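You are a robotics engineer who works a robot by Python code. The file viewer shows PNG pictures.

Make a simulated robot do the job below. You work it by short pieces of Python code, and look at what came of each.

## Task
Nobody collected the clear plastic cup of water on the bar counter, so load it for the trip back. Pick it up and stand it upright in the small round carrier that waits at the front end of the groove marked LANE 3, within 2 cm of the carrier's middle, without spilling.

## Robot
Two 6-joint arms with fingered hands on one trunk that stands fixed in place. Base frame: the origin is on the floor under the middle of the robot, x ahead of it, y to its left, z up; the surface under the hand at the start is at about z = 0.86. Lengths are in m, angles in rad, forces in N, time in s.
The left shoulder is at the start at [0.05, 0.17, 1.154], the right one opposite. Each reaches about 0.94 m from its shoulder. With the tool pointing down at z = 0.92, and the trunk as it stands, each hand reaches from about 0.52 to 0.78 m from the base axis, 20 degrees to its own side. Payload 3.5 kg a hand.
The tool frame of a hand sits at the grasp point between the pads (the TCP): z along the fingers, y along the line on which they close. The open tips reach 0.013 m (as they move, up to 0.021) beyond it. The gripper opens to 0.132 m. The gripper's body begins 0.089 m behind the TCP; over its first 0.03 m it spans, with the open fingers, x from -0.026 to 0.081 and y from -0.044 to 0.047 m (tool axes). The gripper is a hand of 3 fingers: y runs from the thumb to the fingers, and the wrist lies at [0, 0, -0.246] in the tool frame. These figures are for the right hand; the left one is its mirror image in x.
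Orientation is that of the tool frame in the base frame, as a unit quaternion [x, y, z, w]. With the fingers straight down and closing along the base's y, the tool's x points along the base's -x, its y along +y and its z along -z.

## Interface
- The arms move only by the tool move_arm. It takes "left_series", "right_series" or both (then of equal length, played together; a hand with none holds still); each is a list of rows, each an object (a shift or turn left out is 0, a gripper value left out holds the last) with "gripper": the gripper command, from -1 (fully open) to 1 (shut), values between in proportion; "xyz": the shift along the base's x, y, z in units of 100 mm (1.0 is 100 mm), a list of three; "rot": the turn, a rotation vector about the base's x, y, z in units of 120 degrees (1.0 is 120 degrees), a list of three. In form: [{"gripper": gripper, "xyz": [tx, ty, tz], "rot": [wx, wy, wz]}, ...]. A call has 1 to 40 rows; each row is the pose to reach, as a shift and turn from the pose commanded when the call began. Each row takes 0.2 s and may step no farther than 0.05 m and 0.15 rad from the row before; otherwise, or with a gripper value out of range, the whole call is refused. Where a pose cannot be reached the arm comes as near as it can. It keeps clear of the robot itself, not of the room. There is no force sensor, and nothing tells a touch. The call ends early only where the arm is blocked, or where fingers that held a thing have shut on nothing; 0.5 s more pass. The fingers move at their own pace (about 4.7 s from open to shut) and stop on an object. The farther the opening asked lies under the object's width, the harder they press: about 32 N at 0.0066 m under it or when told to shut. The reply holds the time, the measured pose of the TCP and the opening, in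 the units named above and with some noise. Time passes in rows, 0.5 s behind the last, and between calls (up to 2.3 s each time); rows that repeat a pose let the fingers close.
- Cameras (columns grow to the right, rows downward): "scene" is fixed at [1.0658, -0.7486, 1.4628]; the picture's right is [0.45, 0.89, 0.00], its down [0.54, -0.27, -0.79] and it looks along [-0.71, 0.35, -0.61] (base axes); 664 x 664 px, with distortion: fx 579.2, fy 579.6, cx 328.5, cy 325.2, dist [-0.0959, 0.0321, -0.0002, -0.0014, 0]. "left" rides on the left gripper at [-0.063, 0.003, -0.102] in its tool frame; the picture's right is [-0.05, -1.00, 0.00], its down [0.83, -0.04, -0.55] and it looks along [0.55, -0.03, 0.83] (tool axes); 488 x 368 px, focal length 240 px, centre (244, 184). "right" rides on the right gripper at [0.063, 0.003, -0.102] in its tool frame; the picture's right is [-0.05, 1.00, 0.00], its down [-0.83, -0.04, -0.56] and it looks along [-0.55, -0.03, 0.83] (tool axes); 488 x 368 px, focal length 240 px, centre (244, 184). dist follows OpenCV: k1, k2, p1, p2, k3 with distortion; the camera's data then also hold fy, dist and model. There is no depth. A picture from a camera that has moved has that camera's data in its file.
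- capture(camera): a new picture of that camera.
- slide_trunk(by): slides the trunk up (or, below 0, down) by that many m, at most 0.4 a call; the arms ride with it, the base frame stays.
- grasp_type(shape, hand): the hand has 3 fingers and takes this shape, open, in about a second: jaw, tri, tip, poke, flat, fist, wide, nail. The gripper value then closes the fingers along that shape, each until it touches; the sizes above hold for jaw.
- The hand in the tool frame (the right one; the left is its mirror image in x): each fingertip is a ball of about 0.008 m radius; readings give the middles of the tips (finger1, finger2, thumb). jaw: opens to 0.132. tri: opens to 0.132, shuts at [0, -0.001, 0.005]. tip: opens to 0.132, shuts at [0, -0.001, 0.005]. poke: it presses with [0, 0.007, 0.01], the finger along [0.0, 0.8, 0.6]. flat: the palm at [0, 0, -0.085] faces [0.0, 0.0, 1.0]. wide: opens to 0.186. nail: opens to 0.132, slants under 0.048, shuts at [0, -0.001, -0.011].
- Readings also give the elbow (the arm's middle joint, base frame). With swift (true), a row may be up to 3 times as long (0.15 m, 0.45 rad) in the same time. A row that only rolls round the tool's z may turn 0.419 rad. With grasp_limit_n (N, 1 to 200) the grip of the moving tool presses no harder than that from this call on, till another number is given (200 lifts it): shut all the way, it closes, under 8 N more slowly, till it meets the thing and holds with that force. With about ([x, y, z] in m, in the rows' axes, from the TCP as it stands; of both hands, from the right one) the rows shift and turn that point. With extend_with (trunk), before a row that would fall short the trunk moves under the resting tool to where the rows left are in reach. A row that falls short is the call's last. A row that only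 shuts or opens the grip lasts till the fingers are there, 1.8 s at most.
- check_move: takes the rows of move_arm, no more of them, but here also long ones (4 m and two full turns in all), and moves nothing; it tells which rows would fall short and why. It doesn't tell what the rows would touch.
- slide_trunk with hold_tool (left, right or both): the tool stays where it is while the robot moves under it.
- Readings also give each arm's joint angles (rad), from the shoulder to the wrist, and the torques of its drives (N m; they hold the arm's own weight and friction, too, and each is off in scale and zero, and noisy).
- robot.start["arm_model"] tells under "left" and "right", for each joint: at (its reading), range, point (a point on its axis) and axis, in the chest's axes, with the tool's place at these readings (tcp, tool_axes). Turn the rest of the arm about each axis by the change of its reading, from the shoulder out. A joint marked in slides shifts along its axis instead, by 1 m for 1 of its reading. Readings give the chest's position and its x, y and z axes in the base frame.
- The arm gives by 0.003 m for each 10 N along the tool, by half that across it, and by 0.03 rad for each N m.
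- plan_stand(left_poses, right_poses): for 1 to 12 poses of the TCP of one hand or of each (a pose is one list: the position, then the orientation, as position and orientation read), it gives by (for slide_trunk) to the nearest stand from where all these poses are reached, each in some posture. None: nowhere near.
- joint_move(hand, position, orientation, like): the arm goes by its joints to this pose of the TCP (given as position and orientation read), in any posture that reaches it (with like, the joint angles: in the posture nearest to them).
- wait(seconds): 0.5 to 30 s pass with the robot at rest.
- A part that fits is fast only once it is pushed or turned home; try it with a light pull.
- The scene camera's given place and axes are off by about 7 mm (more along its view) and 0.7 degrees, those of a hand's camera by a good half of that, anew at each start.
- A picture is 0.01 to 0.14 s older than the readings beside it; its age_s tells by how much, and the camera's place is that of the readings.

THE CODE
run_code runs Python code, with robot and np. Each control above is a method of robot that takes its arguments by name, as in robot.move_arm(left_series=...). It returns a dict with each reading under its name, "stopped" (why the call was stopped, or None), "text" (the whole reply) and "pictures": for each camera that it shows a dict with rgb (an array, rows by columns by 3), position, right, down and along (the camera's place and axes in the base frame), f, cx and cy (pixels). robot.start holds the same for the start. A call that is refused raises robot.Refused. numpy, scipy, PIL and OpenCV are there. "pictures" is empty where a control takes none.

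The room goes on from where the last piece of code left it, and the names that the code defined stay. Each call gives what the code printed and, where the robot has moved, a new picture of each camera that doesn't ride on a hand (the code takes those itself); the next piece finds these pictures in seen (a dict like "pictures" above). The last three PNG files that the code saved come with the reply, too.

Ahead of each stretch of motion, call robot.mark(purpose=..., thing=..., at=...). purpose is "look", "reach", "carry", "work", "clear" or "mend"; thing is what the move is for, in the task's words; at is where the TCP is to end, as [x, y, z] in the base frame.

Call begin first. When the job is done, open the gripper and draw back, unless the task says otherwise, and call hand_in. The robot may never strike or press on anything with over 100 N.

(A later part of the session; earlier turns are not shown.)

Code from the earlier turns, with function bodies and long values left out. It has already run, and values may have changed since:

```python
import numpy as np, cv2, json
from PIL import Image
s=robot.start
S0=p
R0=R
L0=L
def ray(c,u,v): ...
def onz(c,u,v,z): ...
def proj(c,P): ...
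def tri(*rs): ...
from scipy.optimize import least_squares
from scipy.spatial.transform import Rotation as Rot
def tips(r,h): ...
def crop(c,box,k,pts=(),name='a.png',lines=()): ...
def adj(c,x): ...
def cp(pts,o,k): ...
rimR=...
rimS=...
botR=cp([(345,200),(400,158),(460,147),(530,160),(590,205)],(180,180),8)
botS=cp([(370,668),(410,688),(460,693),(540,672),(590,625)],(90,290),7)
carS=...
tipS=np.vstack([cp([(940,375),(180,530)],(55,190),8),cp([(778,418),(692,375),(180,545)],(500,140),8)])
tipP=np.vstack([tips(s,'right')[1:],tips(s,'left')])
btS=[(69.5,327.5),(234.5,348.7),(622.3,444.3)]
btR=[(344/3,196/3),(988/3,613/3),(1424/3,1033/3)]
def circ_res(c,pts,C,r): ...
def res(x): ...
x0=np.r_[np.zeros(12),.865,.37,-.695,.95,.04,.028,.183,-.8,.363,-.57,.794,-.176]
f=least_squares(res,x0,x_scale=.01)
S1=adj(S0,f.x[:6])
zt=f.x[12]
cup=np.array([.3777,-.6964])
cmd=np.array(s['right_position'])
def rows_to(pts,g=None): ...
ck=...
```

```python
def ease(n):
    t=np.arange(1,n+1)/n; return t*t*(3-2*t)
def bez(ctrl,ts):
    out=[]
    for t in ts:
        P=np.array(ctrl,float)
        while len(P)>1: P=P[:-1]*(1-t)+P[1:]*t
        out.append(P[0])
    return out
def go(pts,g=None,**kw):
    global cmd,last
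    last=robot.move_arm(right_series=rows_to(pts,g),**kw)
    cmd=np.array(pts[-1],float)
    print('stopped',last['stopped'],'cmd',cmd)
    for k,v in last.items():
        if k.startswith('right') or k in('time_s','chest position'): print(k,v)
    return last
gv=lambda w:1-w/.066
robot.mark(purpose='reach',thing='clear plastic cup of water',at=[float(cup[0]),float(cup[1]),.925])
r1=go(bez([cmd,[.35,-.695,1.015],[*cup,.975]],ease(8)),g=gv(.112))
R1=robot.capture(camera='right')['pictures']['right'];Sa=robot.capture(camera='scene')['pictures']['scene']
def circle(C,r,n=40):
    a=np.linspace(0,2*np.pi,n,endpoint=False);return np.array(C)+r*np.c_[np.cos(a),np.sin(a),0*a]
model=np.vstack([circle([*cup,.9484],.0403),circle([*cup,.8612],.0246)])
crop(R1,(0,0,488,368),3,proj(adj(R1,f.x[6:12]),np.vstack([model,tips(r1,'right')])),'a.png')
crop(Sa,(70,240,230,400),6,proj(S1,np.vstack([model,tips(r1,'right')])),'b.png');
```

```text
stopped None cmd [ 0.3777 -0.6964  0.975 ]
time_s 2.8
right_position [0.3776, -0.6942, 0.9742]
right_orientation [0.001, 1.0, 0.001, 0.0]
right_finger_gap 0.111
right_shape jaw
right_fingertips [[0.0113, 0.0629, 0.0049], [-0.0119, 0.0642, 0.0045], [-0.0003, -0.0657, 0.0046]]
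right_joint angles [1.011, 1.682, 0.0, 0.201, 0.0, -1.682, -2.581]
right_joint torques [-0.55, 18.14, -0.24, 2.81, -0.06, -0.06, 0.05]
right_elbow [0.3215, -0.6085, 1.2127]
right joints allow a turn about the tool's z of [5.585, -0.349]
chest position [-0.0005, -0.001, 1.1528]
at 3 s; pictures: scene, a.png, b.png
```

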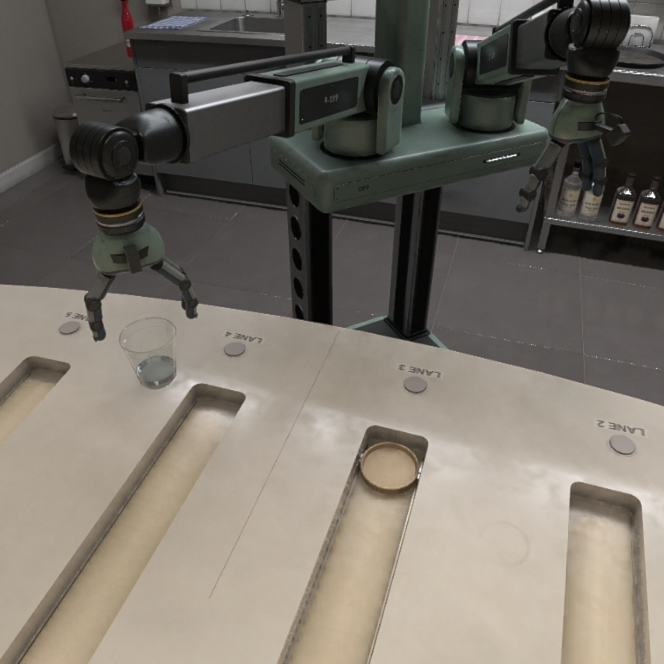

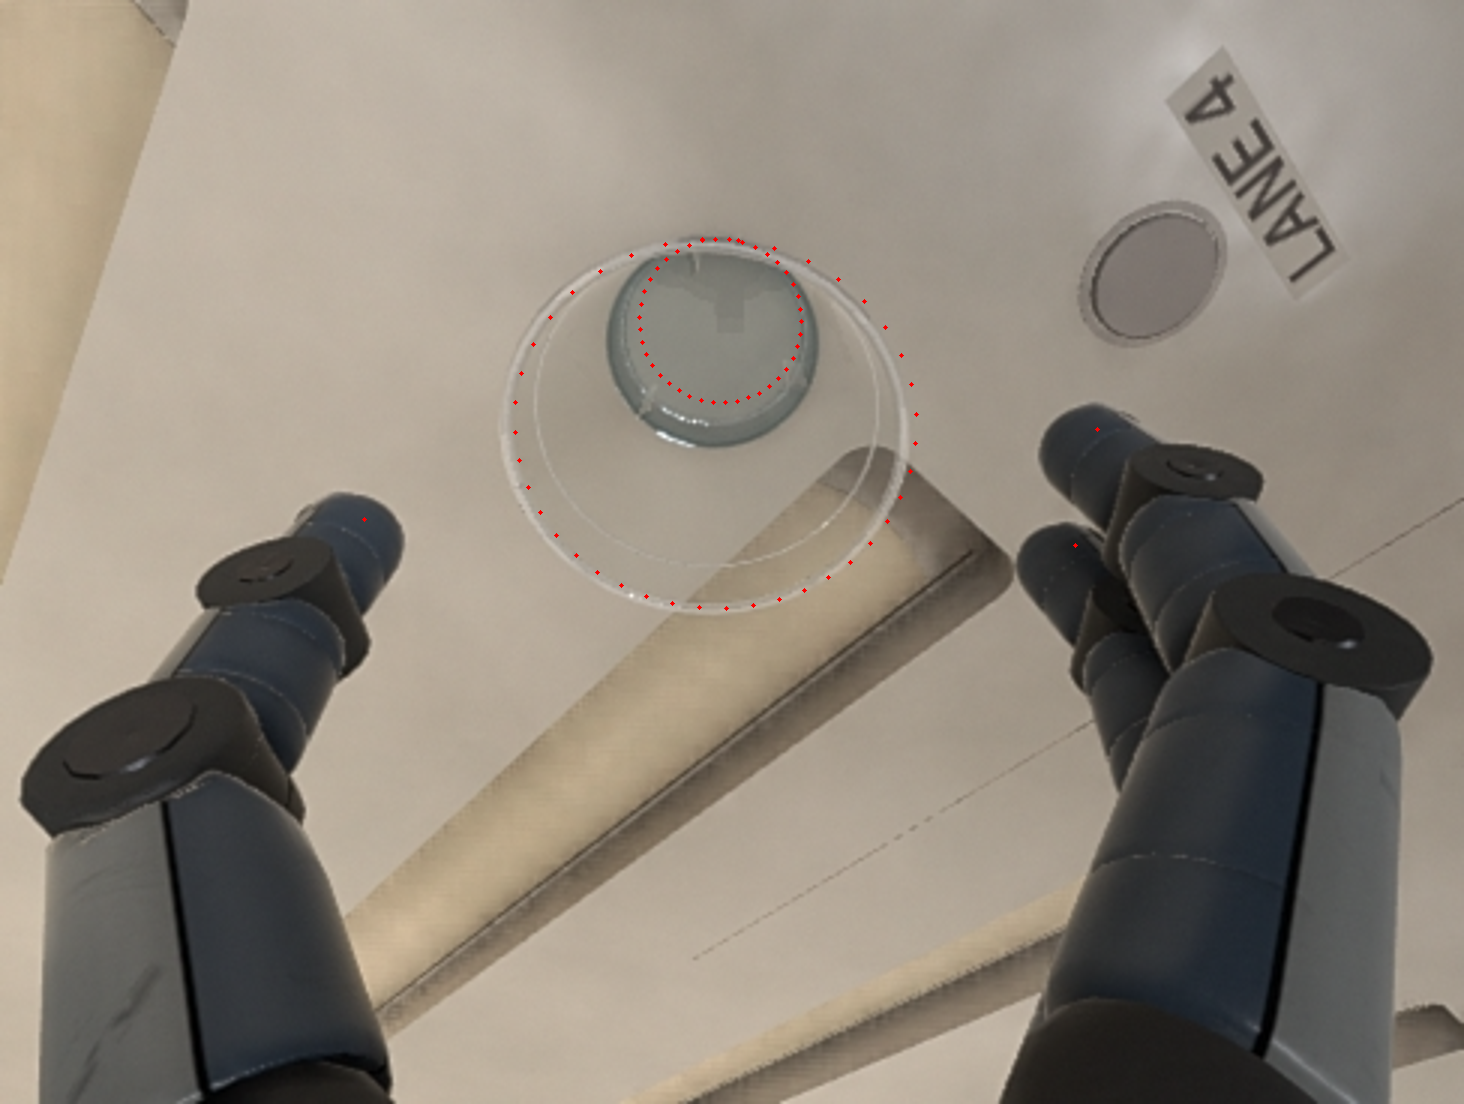

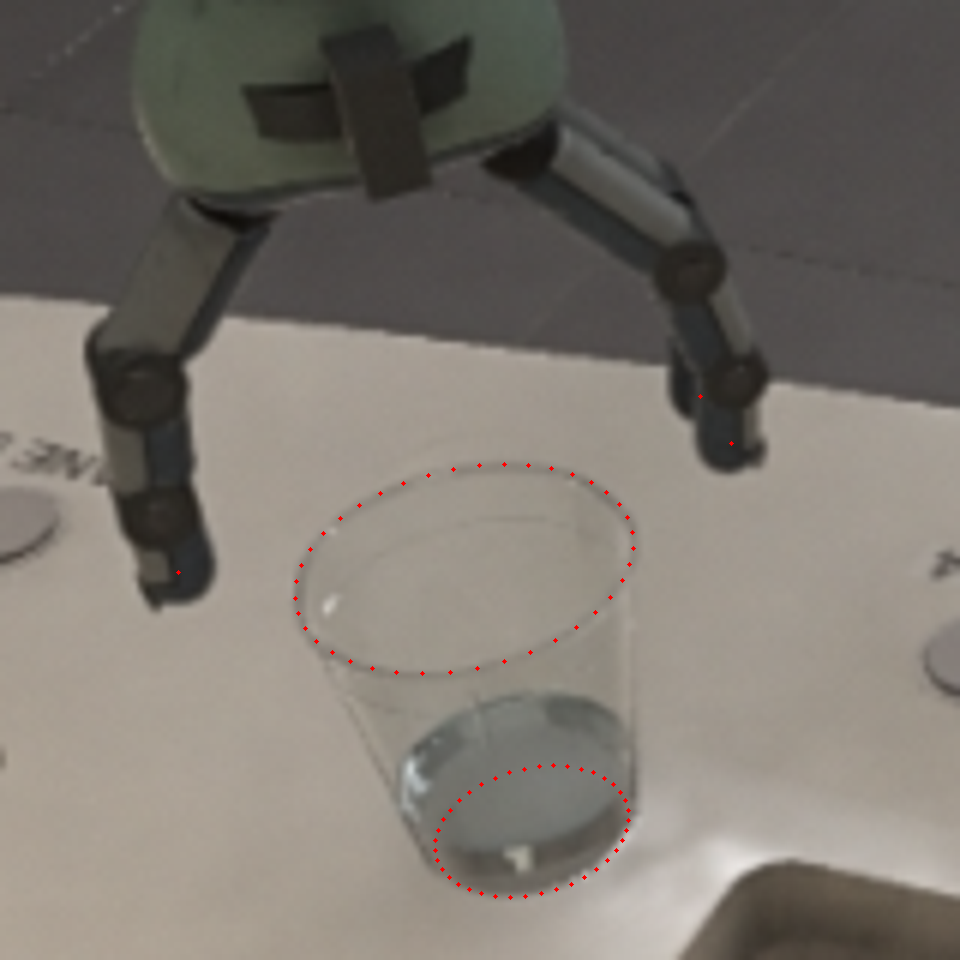

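```python
rimR1=cp([(504,430),(520,355),(570,292),(640,255),(715,244),(790,262),(860,315),(900,390),(905,450),(880,520),(820,578),(715,610),(632,596),(560,550),(520,495)],(0,0),3)
tipR1=cp([(1090,452),(1063,567),(355,540)],(0,0),3)
tipR0=cp([(1153,450),(1118,567),(300,543)],(0,0),3)
tipSa=cp([(728,440),(181,570)],(70,240),6)
def res2(x):
    S=adj(S0,x[:6]);Rr=adj(R0,x[6:12]);Rb=adj(R1,x[6:12]);zt=x[12];cx,cy,zr,rr,rb=x[13:18];B=np.c_[x[18:24].reshape(3,2),np.full(3,zt+.003)]
    o=[res(x),circ_res(Rb,rimR1,np.array([cx,cy,zr]),rr),(proj(Rb,B[1])-np.array([1153,274])/3).ravel(),
       (proj(Rb,tips(r1,'right'))-tipR1).ravel()/1.5,(proj(Rr,tips(s,'right'))-tipR0).ravel()/1.5,(proj(S,tips(r1,'right')[1:])-tipSa).ravel()]
    return np.concatenate(o)
f2=least_squares(res2,f.x,x_scale=.01);print(f2.x,f2.cost);print(f2.fun)
print(R1['position']-r1['right_position'],R0['position']-s['right_position'])
for i in range(4):
    q=robot.capture(camera='right');print(q.get('right_position'),q['pictures']['right']['position'])
```

```text
[ 0.01   -0.0089  0.0028 -0.0068 -0.0025 -0.0102 -0.0053  0.0037  0.0025 -0.0016 -0.0006 -0.0004  0.8587  0.375  -0.6972  0.9463  0.0405  0.0246
  0.1795 -0.8045  0.3651 -0.5692  0.804  -0.1685] 20.639544648586373
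[ 1.6735 -1.4759  0.4698 -0.7599 -0.2809 -1.1381 -1.7593  1.242   0.8402 -0.3164 -0.1118 -0.0821 -0.1804  0.2233  0.1031 -0.4792 -0.7857  0.3489
  0.0898 -0.2122 -0.1179  0.4297 -1.1121  0.7155  0.0487 -0.7254  0.3729 -0.1735  0.3097 -0.4078  0.0678  0.2546  0.1132  0.3878  0.1307 -0.6488
 -0.9704 -0.2122 -0.0104 -0.0665  0.4437 -0.0569 -0.7147  0.1653  0.662  -0.2876 -0.8694 -0.3094  0.2086  0.2097  0.3369  0.981   1.1277  0.6195
 -0.004  -0.1976 -0.5283  0.552  -0.3194 -0.6638 -0.2702  0.3637 -0.5983 -0.2132 -0.0198  0.319   0.8151  0.7934  0.3764 -0.0617 -0.2434  0.1569
  0.1078 -0.3447 -0.3761 -0.1623 -0.3271 -0.7297 -0.2194  0.0333  0.2239  0.6773  0.5306  0.1109 -0.1895  0.0624  1.3185 -0.2495  1.6918  0.2244
 -0.6293 -0.902  -0.9346 -0.7878 -1.6645  1.2044  0.9836  0.3908 -0.1214  0.2201]
[-0.0626  0.0018  0.1033] [-0.0621  0.004   0.1015]
None [ 0.315  -0.6924  1.0775]
None [ 0.315  -0.6924  1.0775]
None [ 0.315  -0.6924  1.0775]
None [ 0.315  -0.6924  1.0775]
at 3 s; pictures: none, as the robot has not moved
```

```python
cup=np.array([.3752,-.6972]); S1=adj(S0,f2.x[:6])
robot.mark(purpose='reach',thing='clear plastic cup of water',at=[.3752,-.6972,.926])
G=np.array([.3752,-.6984,.926])
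pts=bez([cmd,[G[0],G[1],.96],G],ease(5))
r2=go(pts+[G],g=[gv(.108),gv(.104),gv(.10),gv(.096),gv(.094),1],grasp_limit_n=6)
print(r2['text'])
R2=robot.capture(camera='right')['pictures']['right'];Sb=robot.capture(camera='scene')['pictures']['scene']
model=np.vstack([circle([*cup,.9463],.0405),circle([*cup,.859],.0246)])
crop(R2,(0,0,488,368),3,proj(adj(R2,f2.x[6:12]),np.vstack([model,tips(r2,'right')])),'a.png')
crop(Sb,(70,240,230,400),6,[],'b.png');
```

```text
stopped None cmd [ 0.3752 -0.6984  0.926 ]
time_s 6.0
right_position [0.3752, -0.6973, 0.9257]
right_orientation [0.001, 1.0, 0.001, 0.0]
right_finger_gap 0.0651
right_shape jaw
right_fingertips [[0.0113, 0.0393, 0.0063], [-0.0119, 0.0388, 0.0064], [-0.0001, -0.0425, 0.0037]]
right_joint angles [1.018, 1.602, 0.0, 0.199, 0.002, -1.604, -2.588]
right_joint torques [-0.55, 17.58, -0.17, 1.01, -0.09, 0.02, 0.05]
right_elbow [0.3236, -0.6119, 1.1695]
right joints allow a turn about the tool's z of [5.585, -0.349]
chest position [-0.0005, -0.001, 1.1528]
time_s: 6.0
left_position: [0.5094, -0.0658, 1.085]
left_orientation: [0.0, 1.0, 0.001, 0.0]
left_finger_gap: 0.1317
left_shape: jaw
left_fingertips: [[-0.0116, 0.0738, 0.0054], [0.0118, 0.0732, 0.0053], [-0.0002, -0.0761, 0.004]]
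left_joint angles: [-0.471, 1.904, 0.0, 0.126, 0.0, -1.902, 2.042]
left_joint torques: [0.87, 13.19, -0.62, 8.2, -0.06, 0.14, 0.03]
left_elbow: [0.4232, -0.0202, 1.2973]
right_position: [0.3752, -0.6973, 0.9257]
right_orientation: [0.001, 1.0, 0.001, 0.0]
right_finger_gap: 0.0651
right_shape: jaw
right_fingertips: [[0.0113, 0.0393, 0.0063], [-0.0119, 0.0388, 0.0064], [-0.0001, -0.0425, 0.0037]]
right_joint angles: [1.018, 1.602, 0.0, 0.199, 0.002, -1.604, -2.588]
right_joint torques: [-0.55, 17.58, -0.17, 1.01, -0.09, 0.02, 0.05]
right_elbow: [0.3236, -0.6119, 1.1695]
right joints allow a turn about the tool's z of: [5.585, -0.349]
trunk travel left (down, up): [-0.639, 0.071]
chest position: [-0.0005, -0.001, 1.1528]
chest axes: [[1.0, 0.0, 0.0001], [0.0, 1.0, 0.0008], [-0.0001, -0.0008, 1.0]]
at 6 s; pictures: scene, a.png, b.png
```

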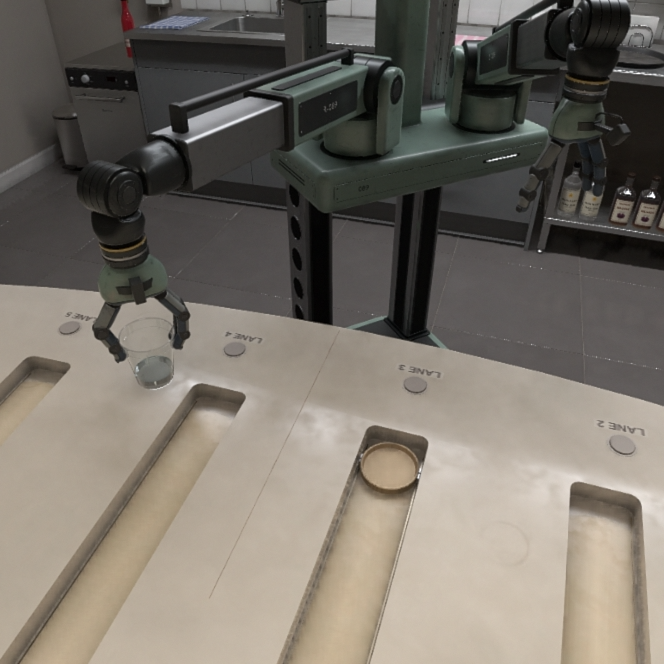

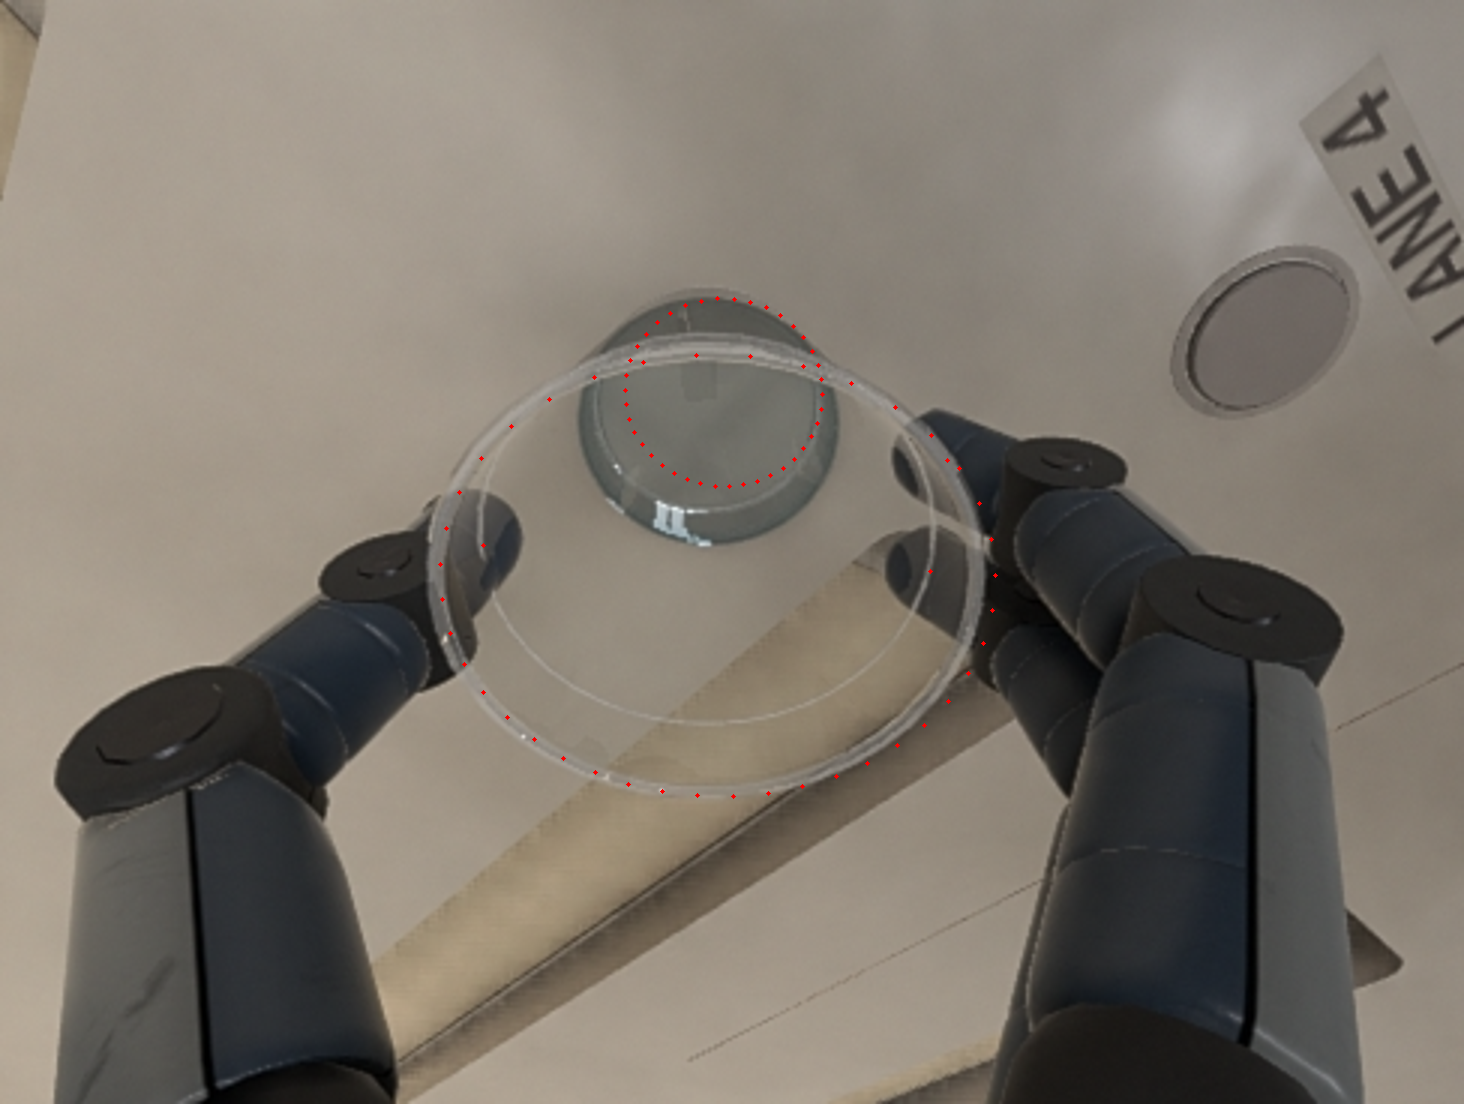

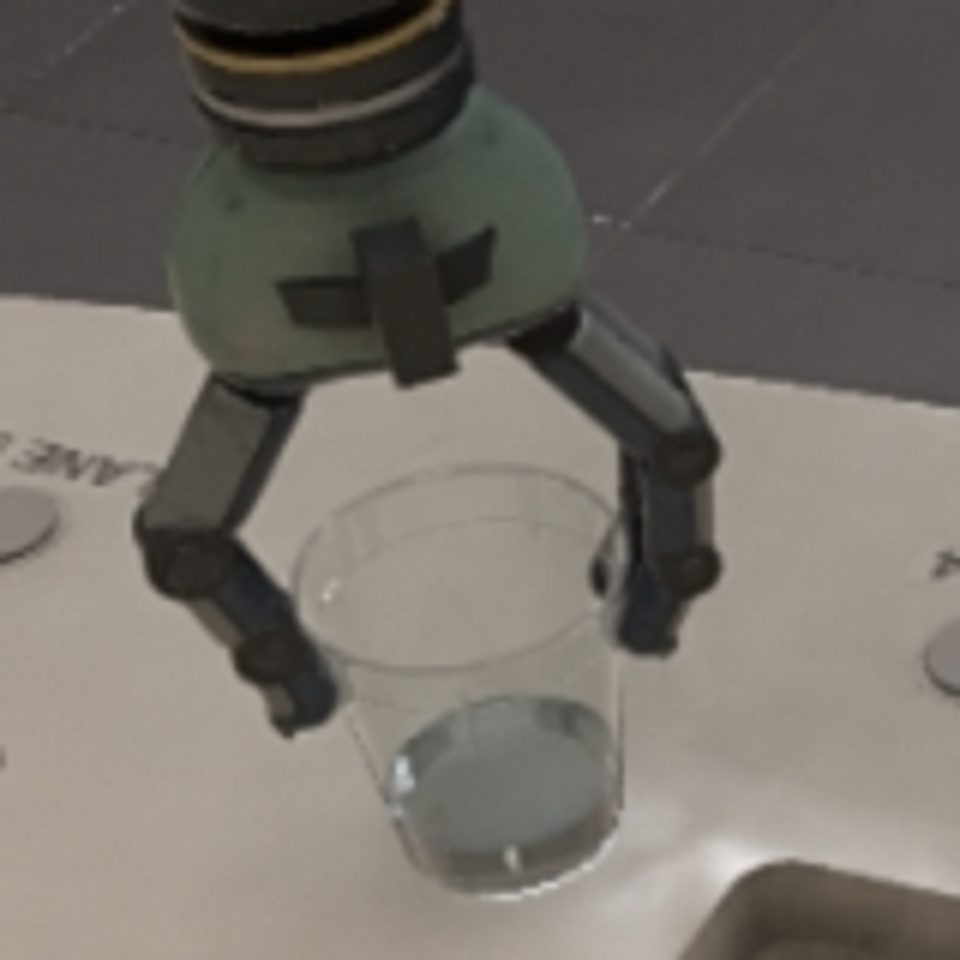

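```python
for z in (.855,.85,.845,.84):
    g=least_squares(lambda y:circ_res(S1,carS,np.array([y[0],y[1],z]),y[2]),[.66,-.45,.04]);print(z,g.x)
H=np.array([.670,-.459,.958])
robot.mark(purpose='carry',thing='clear plastic cup of water',at=[.670,-.458,.905])
n=20; t=np.arange(1,n+1)/n
sm=lambda t:(lambda u:u*u*(3-2*u))(np.clip(t,0,1))
a=sm((t-.10)/.90); z=cmd[2]+(.975-cmd[2])*sm(t/.3)+(H[2]-.975)*sm((t-.7)/.3)
pts=np.c_[cmd[:2]+a[:,None]*(H[:2]-cmd[:2]),z]
r3=go(pts)
R3=robot.capture(camera='right')['pictures']['right'];Sc=robot.capture(camera='scene')['pictures']['scene']
crop(R3,(0,0,488,368),3,[],'a.png')
crop(Sc,(310,340,480,510),6,[],'b.png');
crop(R3,(170,50,310,190),8,[],'c.png');
```

```text
0.855 [ 0.6778 -0.4657  0.0373]
0.85 [ 0.6745 -0.4633  0.0376]
0.845 [ 0.6713 -0.4609  0.0379]
0.84 [ 0.668  -0.4585  0.0382]
stopped None cmd [ 0.67  -0.459  0.958]
time_s 10.4
right_position [0.671, -0.457, 0.9595]
right_orientation [0.001, 1.0, 0.001, -0.001]
right_finger_gap 0.0646
right_shape jaw
right_fingertips [[0.0121, 0.039, 0.0052], [-0.0119, 0.0388, 0.0064], [-0.0001, -0.0425, 0.0037]]
right_joint angles [0.433, 1.648, 0.0, 0.265, 0.0, -1.649, -2.004]
right_joint torques [-1.14, 19.47, -0.43, 1.57, 0.04, 0.09, 0.07]
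right_elbow [0.58, -0.414, 1.2008]
right joints allow a turn about the tool's z of [4.887, -0.873]
chest position [-0.0001, -0.0, 1.1538]
at 10 s; pictures: scene, a.png, b.png, c.png
```

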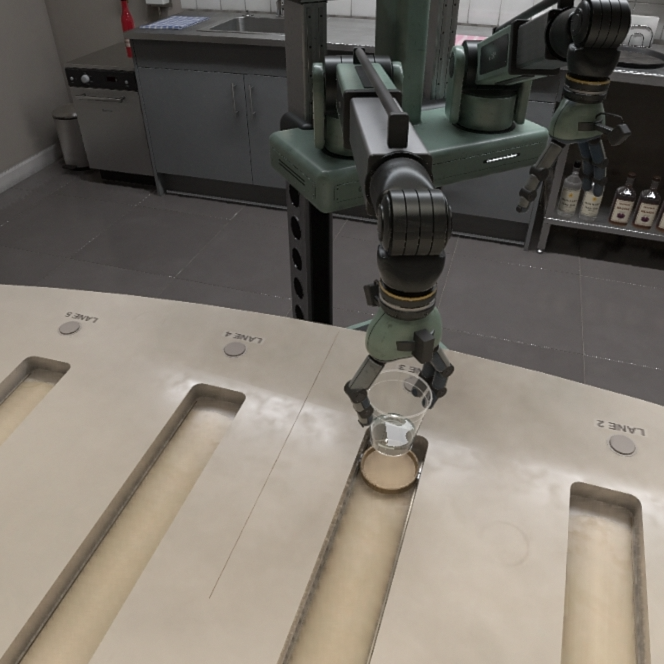

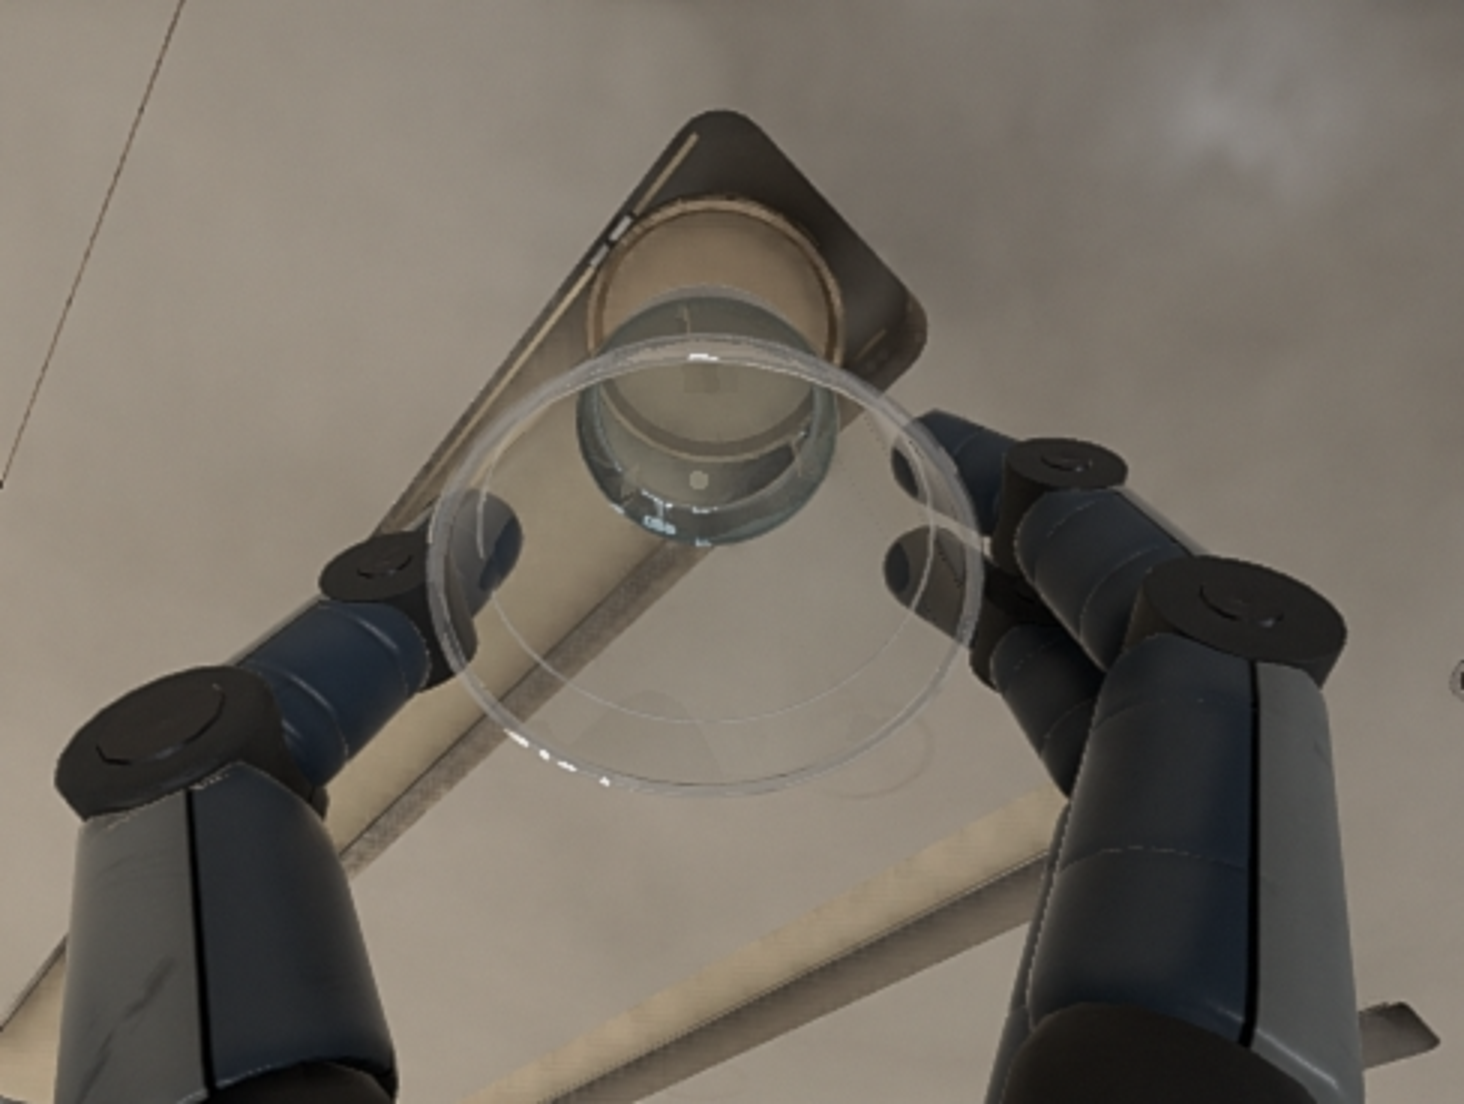

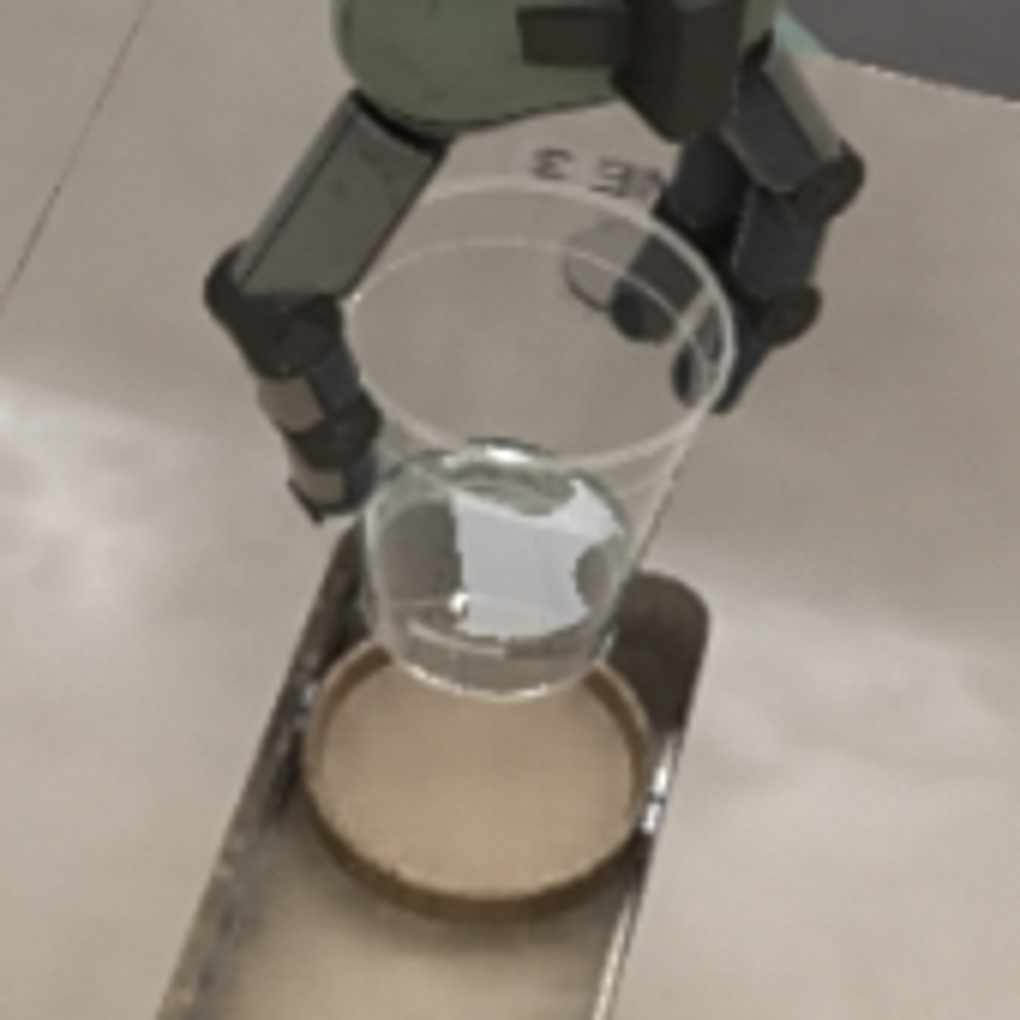

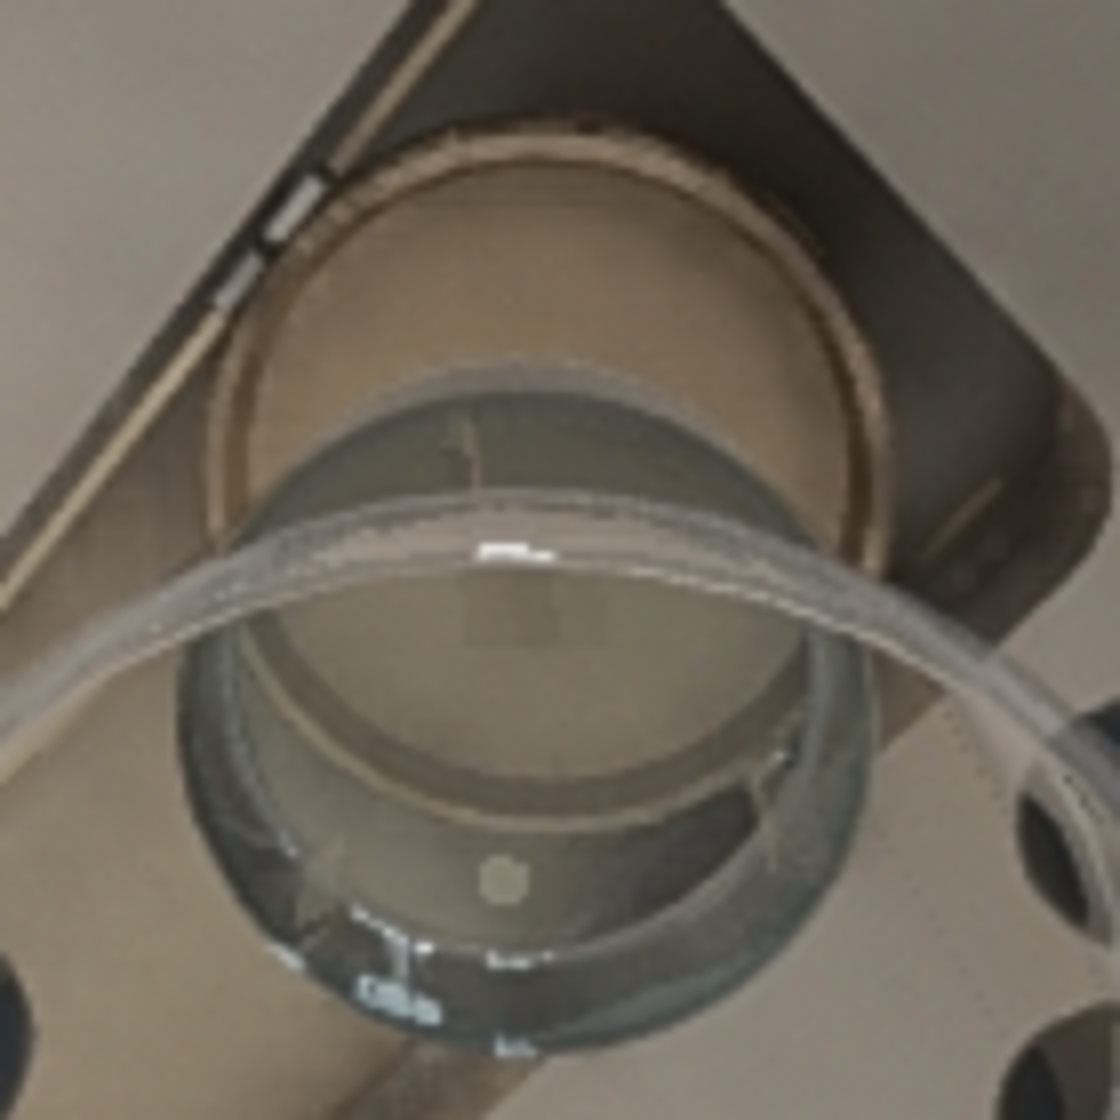

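```python
R3a=adj(R3,f2.x[6:12])
carR=cp([(545,144),(440,158),(340,210),(255,315),(218,450),(222,530),(262,690),(350,772),(450,814),(550,826),(650,812),(740,770),(874,540),(877,450),(835,310),(740,202),(650,160)],(170,50),8)
flR=cp([(248,450),(265,360),(290,650),(380,730),(470,770),(550,779),(650,764),(740,715),(800,645),(845,500),(838,410)],(170,50),8)
flS=cp([(272,520),(295,462),(350,412),(410,388),(470,381),(540,392),(600,420),(655,475),(682,545)],(330,400),8)
def fit2(pairs,x0):
    g=least_squares(lambda y:np.concatenate([circ_res(c,q,y[:3],y[3]) for c,q in pairs]),x0,x_scale=.01);return g.x,np.sqrt(np.mean(g.fun**2))
print('carrier rim',fit2([(S1,carS),(R3a,carR)],[.67,-.46,.845,.038]))
print('carrier floor',fit2([(S1,flS),(R3a,flR)],[.67,-.46,.84,.036]))
rimR3=cp([(434,560),(455,485),(520,410),(600,368),(710,346),(820,368),(900,415),(960,490),(977,570),(955,660),(880,745),(800,780),(710,792),(606,781),(545,755),(470,685)],(0,0),3)
rimSc=cp([(356,298),(440,195),(520,183),(600,195),(680,240),(730,340),(700,415),(630,455),(430,435),(372,380)],(310,340),6)
print('cup rim',fit2([(S1,rimSc),(R3a,rimR3)],[.67,-.46,.98,.04]))
botR3=cp([(340,420),(420,375),(530,357),(630,375),(710,420)],(170,50),8)
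botSc=cp([(385,645),(430,682),(500,698),(560,688),(600,655)],(310,340),6)
print('cup bottom',fit2([(S1,botSc),(R3a,botR3)],[.67,-.46,.89,.026]))
inR3=cp([(228,670),(250,780),(295,852),(360,915),(430,948),(520,962),(650,930),(750,850),(810,730),(815,650)],(170,50),8)
print('cup bottom incl. inner ring',fit2([(S1,botSc),(R3a,np.vstack([botR3,inR3]))],[.67,-.46,.89,.026]))
print('corners',tri(ray(S1,330+322/8,400+211/8),ray(R3a,722/3,110/3)),tri(ray(S1,330+775/8,400+308/8),ray(R3a,927/3,328/3)))
print(R3['position']-r3['right_position'],R2['position']-r2['right_position'])
crop(Sc,(310,340,480,510),6,proj(S1,tips(r3,'right')),'b.png');
```

```text
carrier rim (array([ 0.6711, -0.4615,  0.8455,  0.0386]), np.float64(0.6495181707164133))
carrier floor (array([ 0.6715, -0.4617,  0.8395,  0.0351]), np.float64(0.2720956388754426))
cup rim (array([ 0.6702, -0.46  ,  0.9789,  0.0406]), np.float64(1.4579080101632556))
cup bottom (array([ 0.6693, -0.4615,  0.8955,  0.028 ]), np.float64(0.30583357971848424))
cup bottom incl. inner ring (array([ 0.6698, -0.4627,  0.8972,  0.0283]), np.float64(0.8765793592064894))
corners (array([ 0.6093, -0.4558,  0.8583]), [np.float64(0.0004482759348592449), np.float64(0.0004482759348592702)]) (array([ 0.6653, -0.4001,  0.8595]), [np.float64(0.00085077709013573), np.float64(0.0008507770901358309)])
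[-0.0638  0.0008  0.1016] [-0.0629  0.002   0.1016]
at 10 s; pictures: b.png
```

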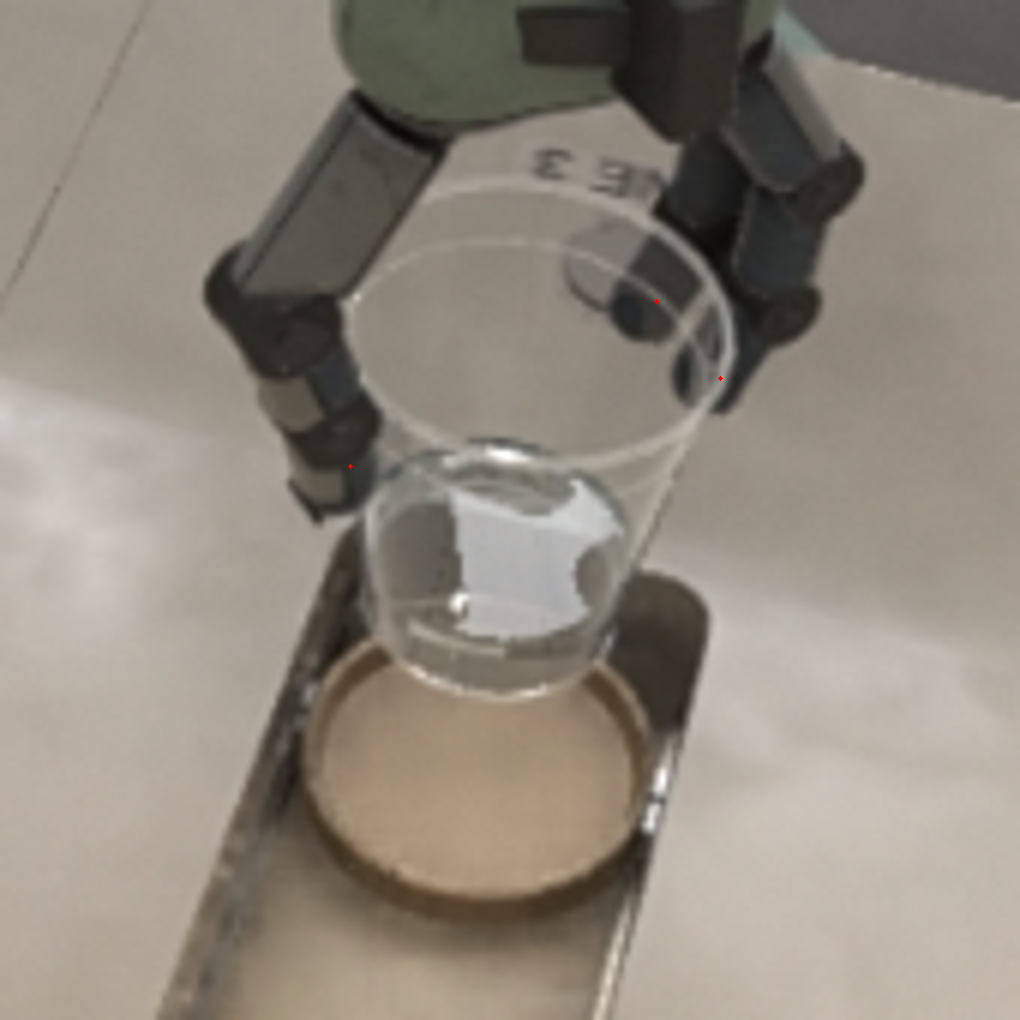

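```python
P=np.array([.6715,-.459,.903])
robot.mark(purpose='carry',thing='clear plastic cup of water',at=[.672,-.458,.904])
e=np.array([.08,.26,.48,.68,.83,.92,.97,1.])
r4=go([cmd+k*(P-cmd) for k in e])
R4=robot.capture(camera='right')['pictures']['right'];Sd=robot.capture(camera='scene')['pictures']['scene']
crop(R4,(120,70,360,290),5,np.vstack([rimR3,botR3,inR3]),'a.png')
crop(Sd,(310,340,480,510),6,proj(S1,circle([.6712,-.4617,.839],.028,16)),'b.png');
```

```text
stopped None cmd [ 0.6715 -0.459   0.903 ]
time_s 12.5
right_position [0.6725, -0.4583, 0.9051]
right_orientation [0.001, 1.0, 0.001, 0.0]
right_finger_gap 0.0646
right_shape jaw
right_fingertips [[0.0121, 0.039, 0.0052], [-0.0119, 0.0388, 0.0064], [-0.0001, -0.0425, 0.0037]]
right_joint angles [0.431, 1.569, 0.0, 0.265, 0.0, -1.569, -2.002]
right_joint torques [-0.87, 19.04, -0.2, 0.02, -0.09, 0.09, 0.07]
right_elbow [0.5809, -0.4161, 1.1539]
right joints allow a turn about the tool's z of [4.887, -0.873]
chest position [-0.0001, -0.0, 1.1538]
at 12 s; pictures: scene, a.png, b.png
```

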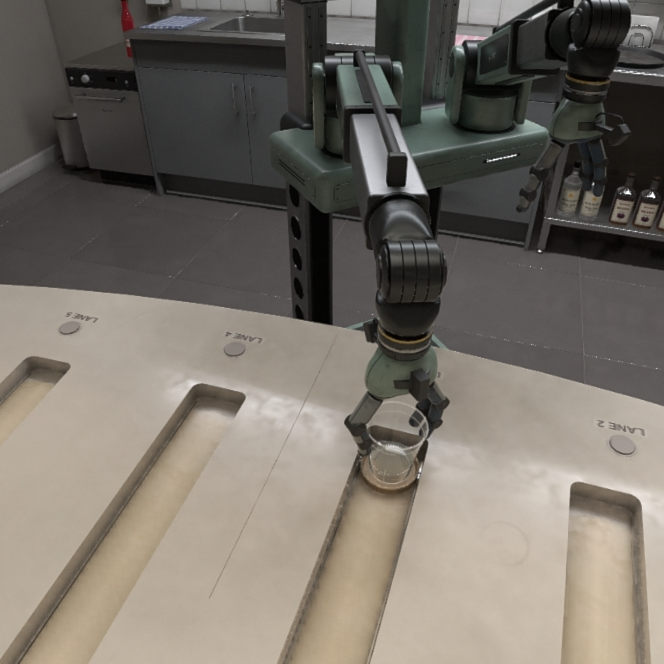

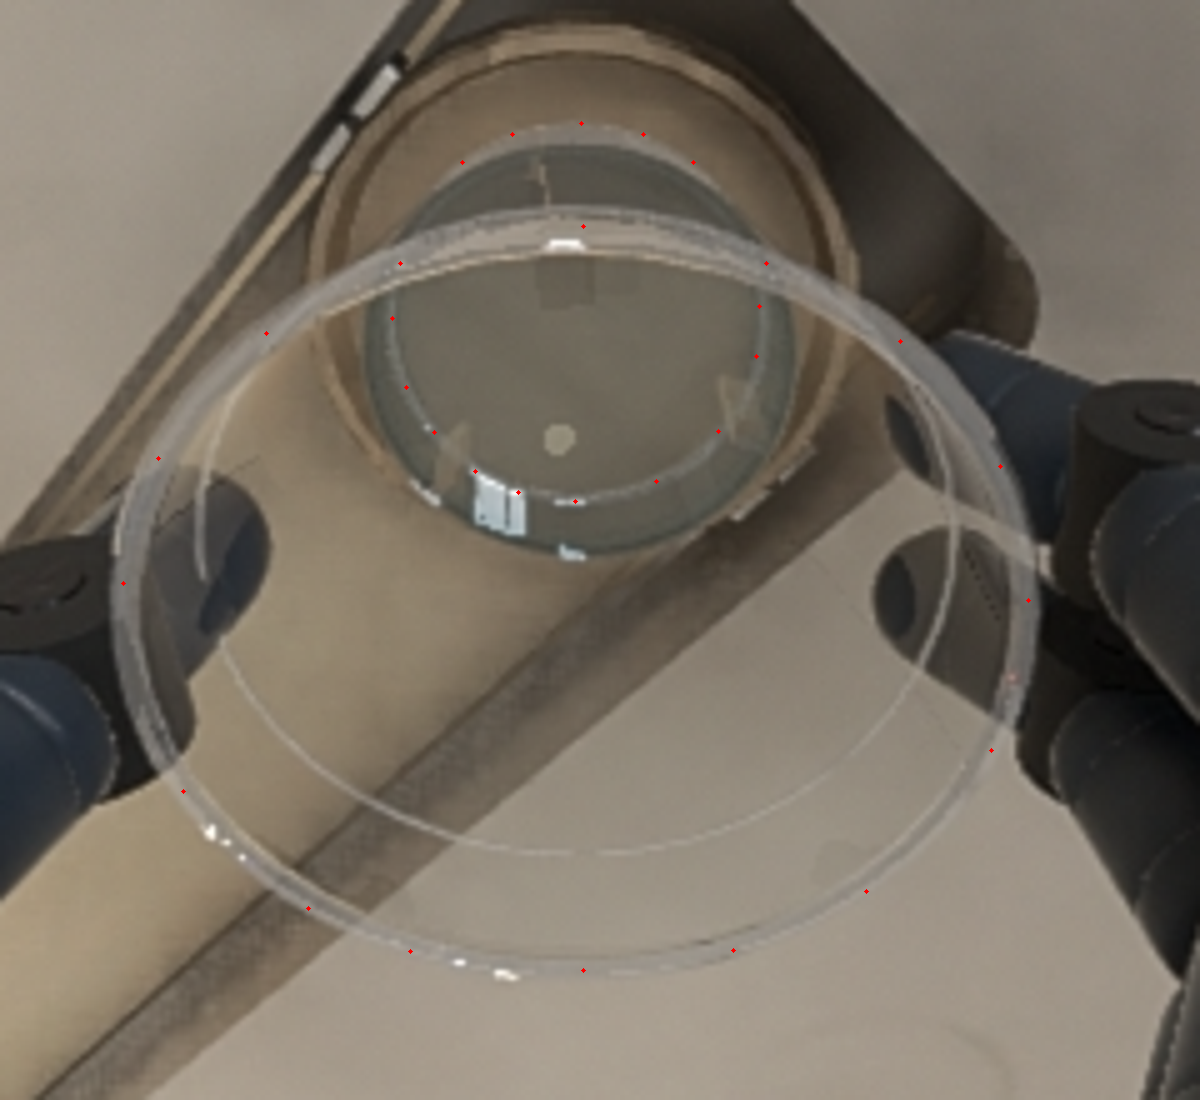

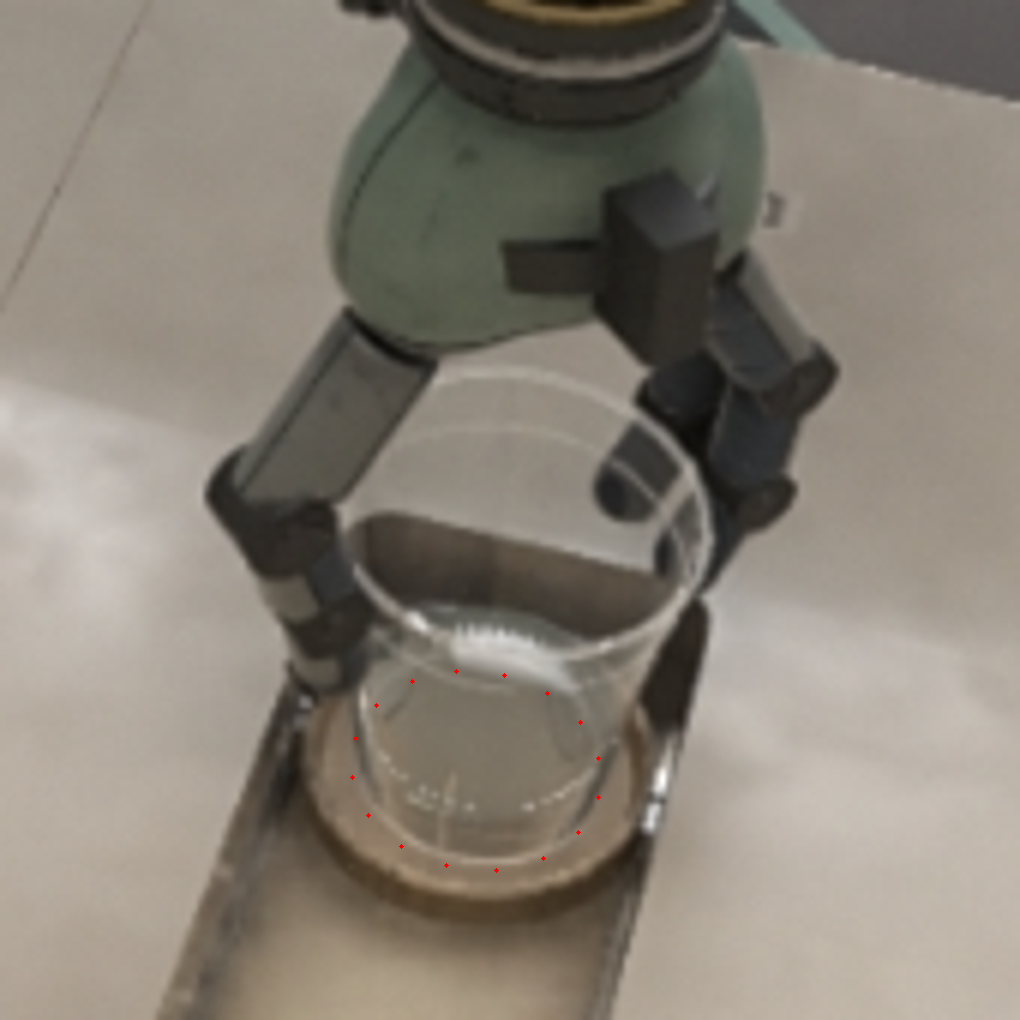

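```python
R4a=adj(R4,f2.x[6:12]);print(R3['position'],R4['position'])
carR4=cp([(316,270),(335,190),(390,115),(480,58),(575,38),(660,52),(745,100),(815,180),(850,270),(835,380),(800,445),(330,385),(375,462)],(120,70),5)
print('rim S+R4',fit2([(S1,carS),(R4a,carR4)],[.67,-.46,.845,.038]))
print('rim R3+R4',fit2([(R3a,carR),(R4a,carR4)],[.67,-.46,.845,.038]))
botSd=cp([(362,770),(385,820),(430,852),(490,863),(550,848),(585,810)],(310,340),6)
print('cup bottom',fit2([(S1,botSd),(R4a,botR3)],[.67,-.46,.84,.026]))
rimSd=cp([(440,378),(500,368),(600,388),(680,455),(708,535),(680,605),(610,648),(450,637),(380,595),(345,540)],(310,340),6)
print('cup rim',fit2([(S1,rimSd),(R4a,rimR3)],[.67,-.46,.93,.04]))
m=np.vstack([circle([.6711,-.4615,.8455],.038),circle([.6711,-.4615,.8385],.0355)])
crop(R3,(170,50,310,190),8,proj(R3a,m),'a.png');crop(R4,(170,60,310,200),8,proj(R4a,m),'b.png');crop(S0,(330,400,460,530),8,proj(S1,m),'c.png');
```

```text
[ 0.6072 -0.4562  1.0611] [ 0.6095 -0.4555  1.0072]
rim S+R4 (array([ 0.6714, -0.4609,  0.8454,  0.0385]), np.float64(0.41990274128454697))
rim R3+R4 (array([ 0.6715, -0.4612,  0.8449,  0.0388]), np.float64(0.5991275739584836))
cup bottom (array([ 0.6707, -0.4609,  0.8382,  0.0263]), np.float64(0.1146650995024911))
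cup rim (array([ 0.6723, -0.4592,  0.9255,  0.0404]), np.float64(1.052552213805768))
at 12 s; pictures: a.png, b.png, c.png
```

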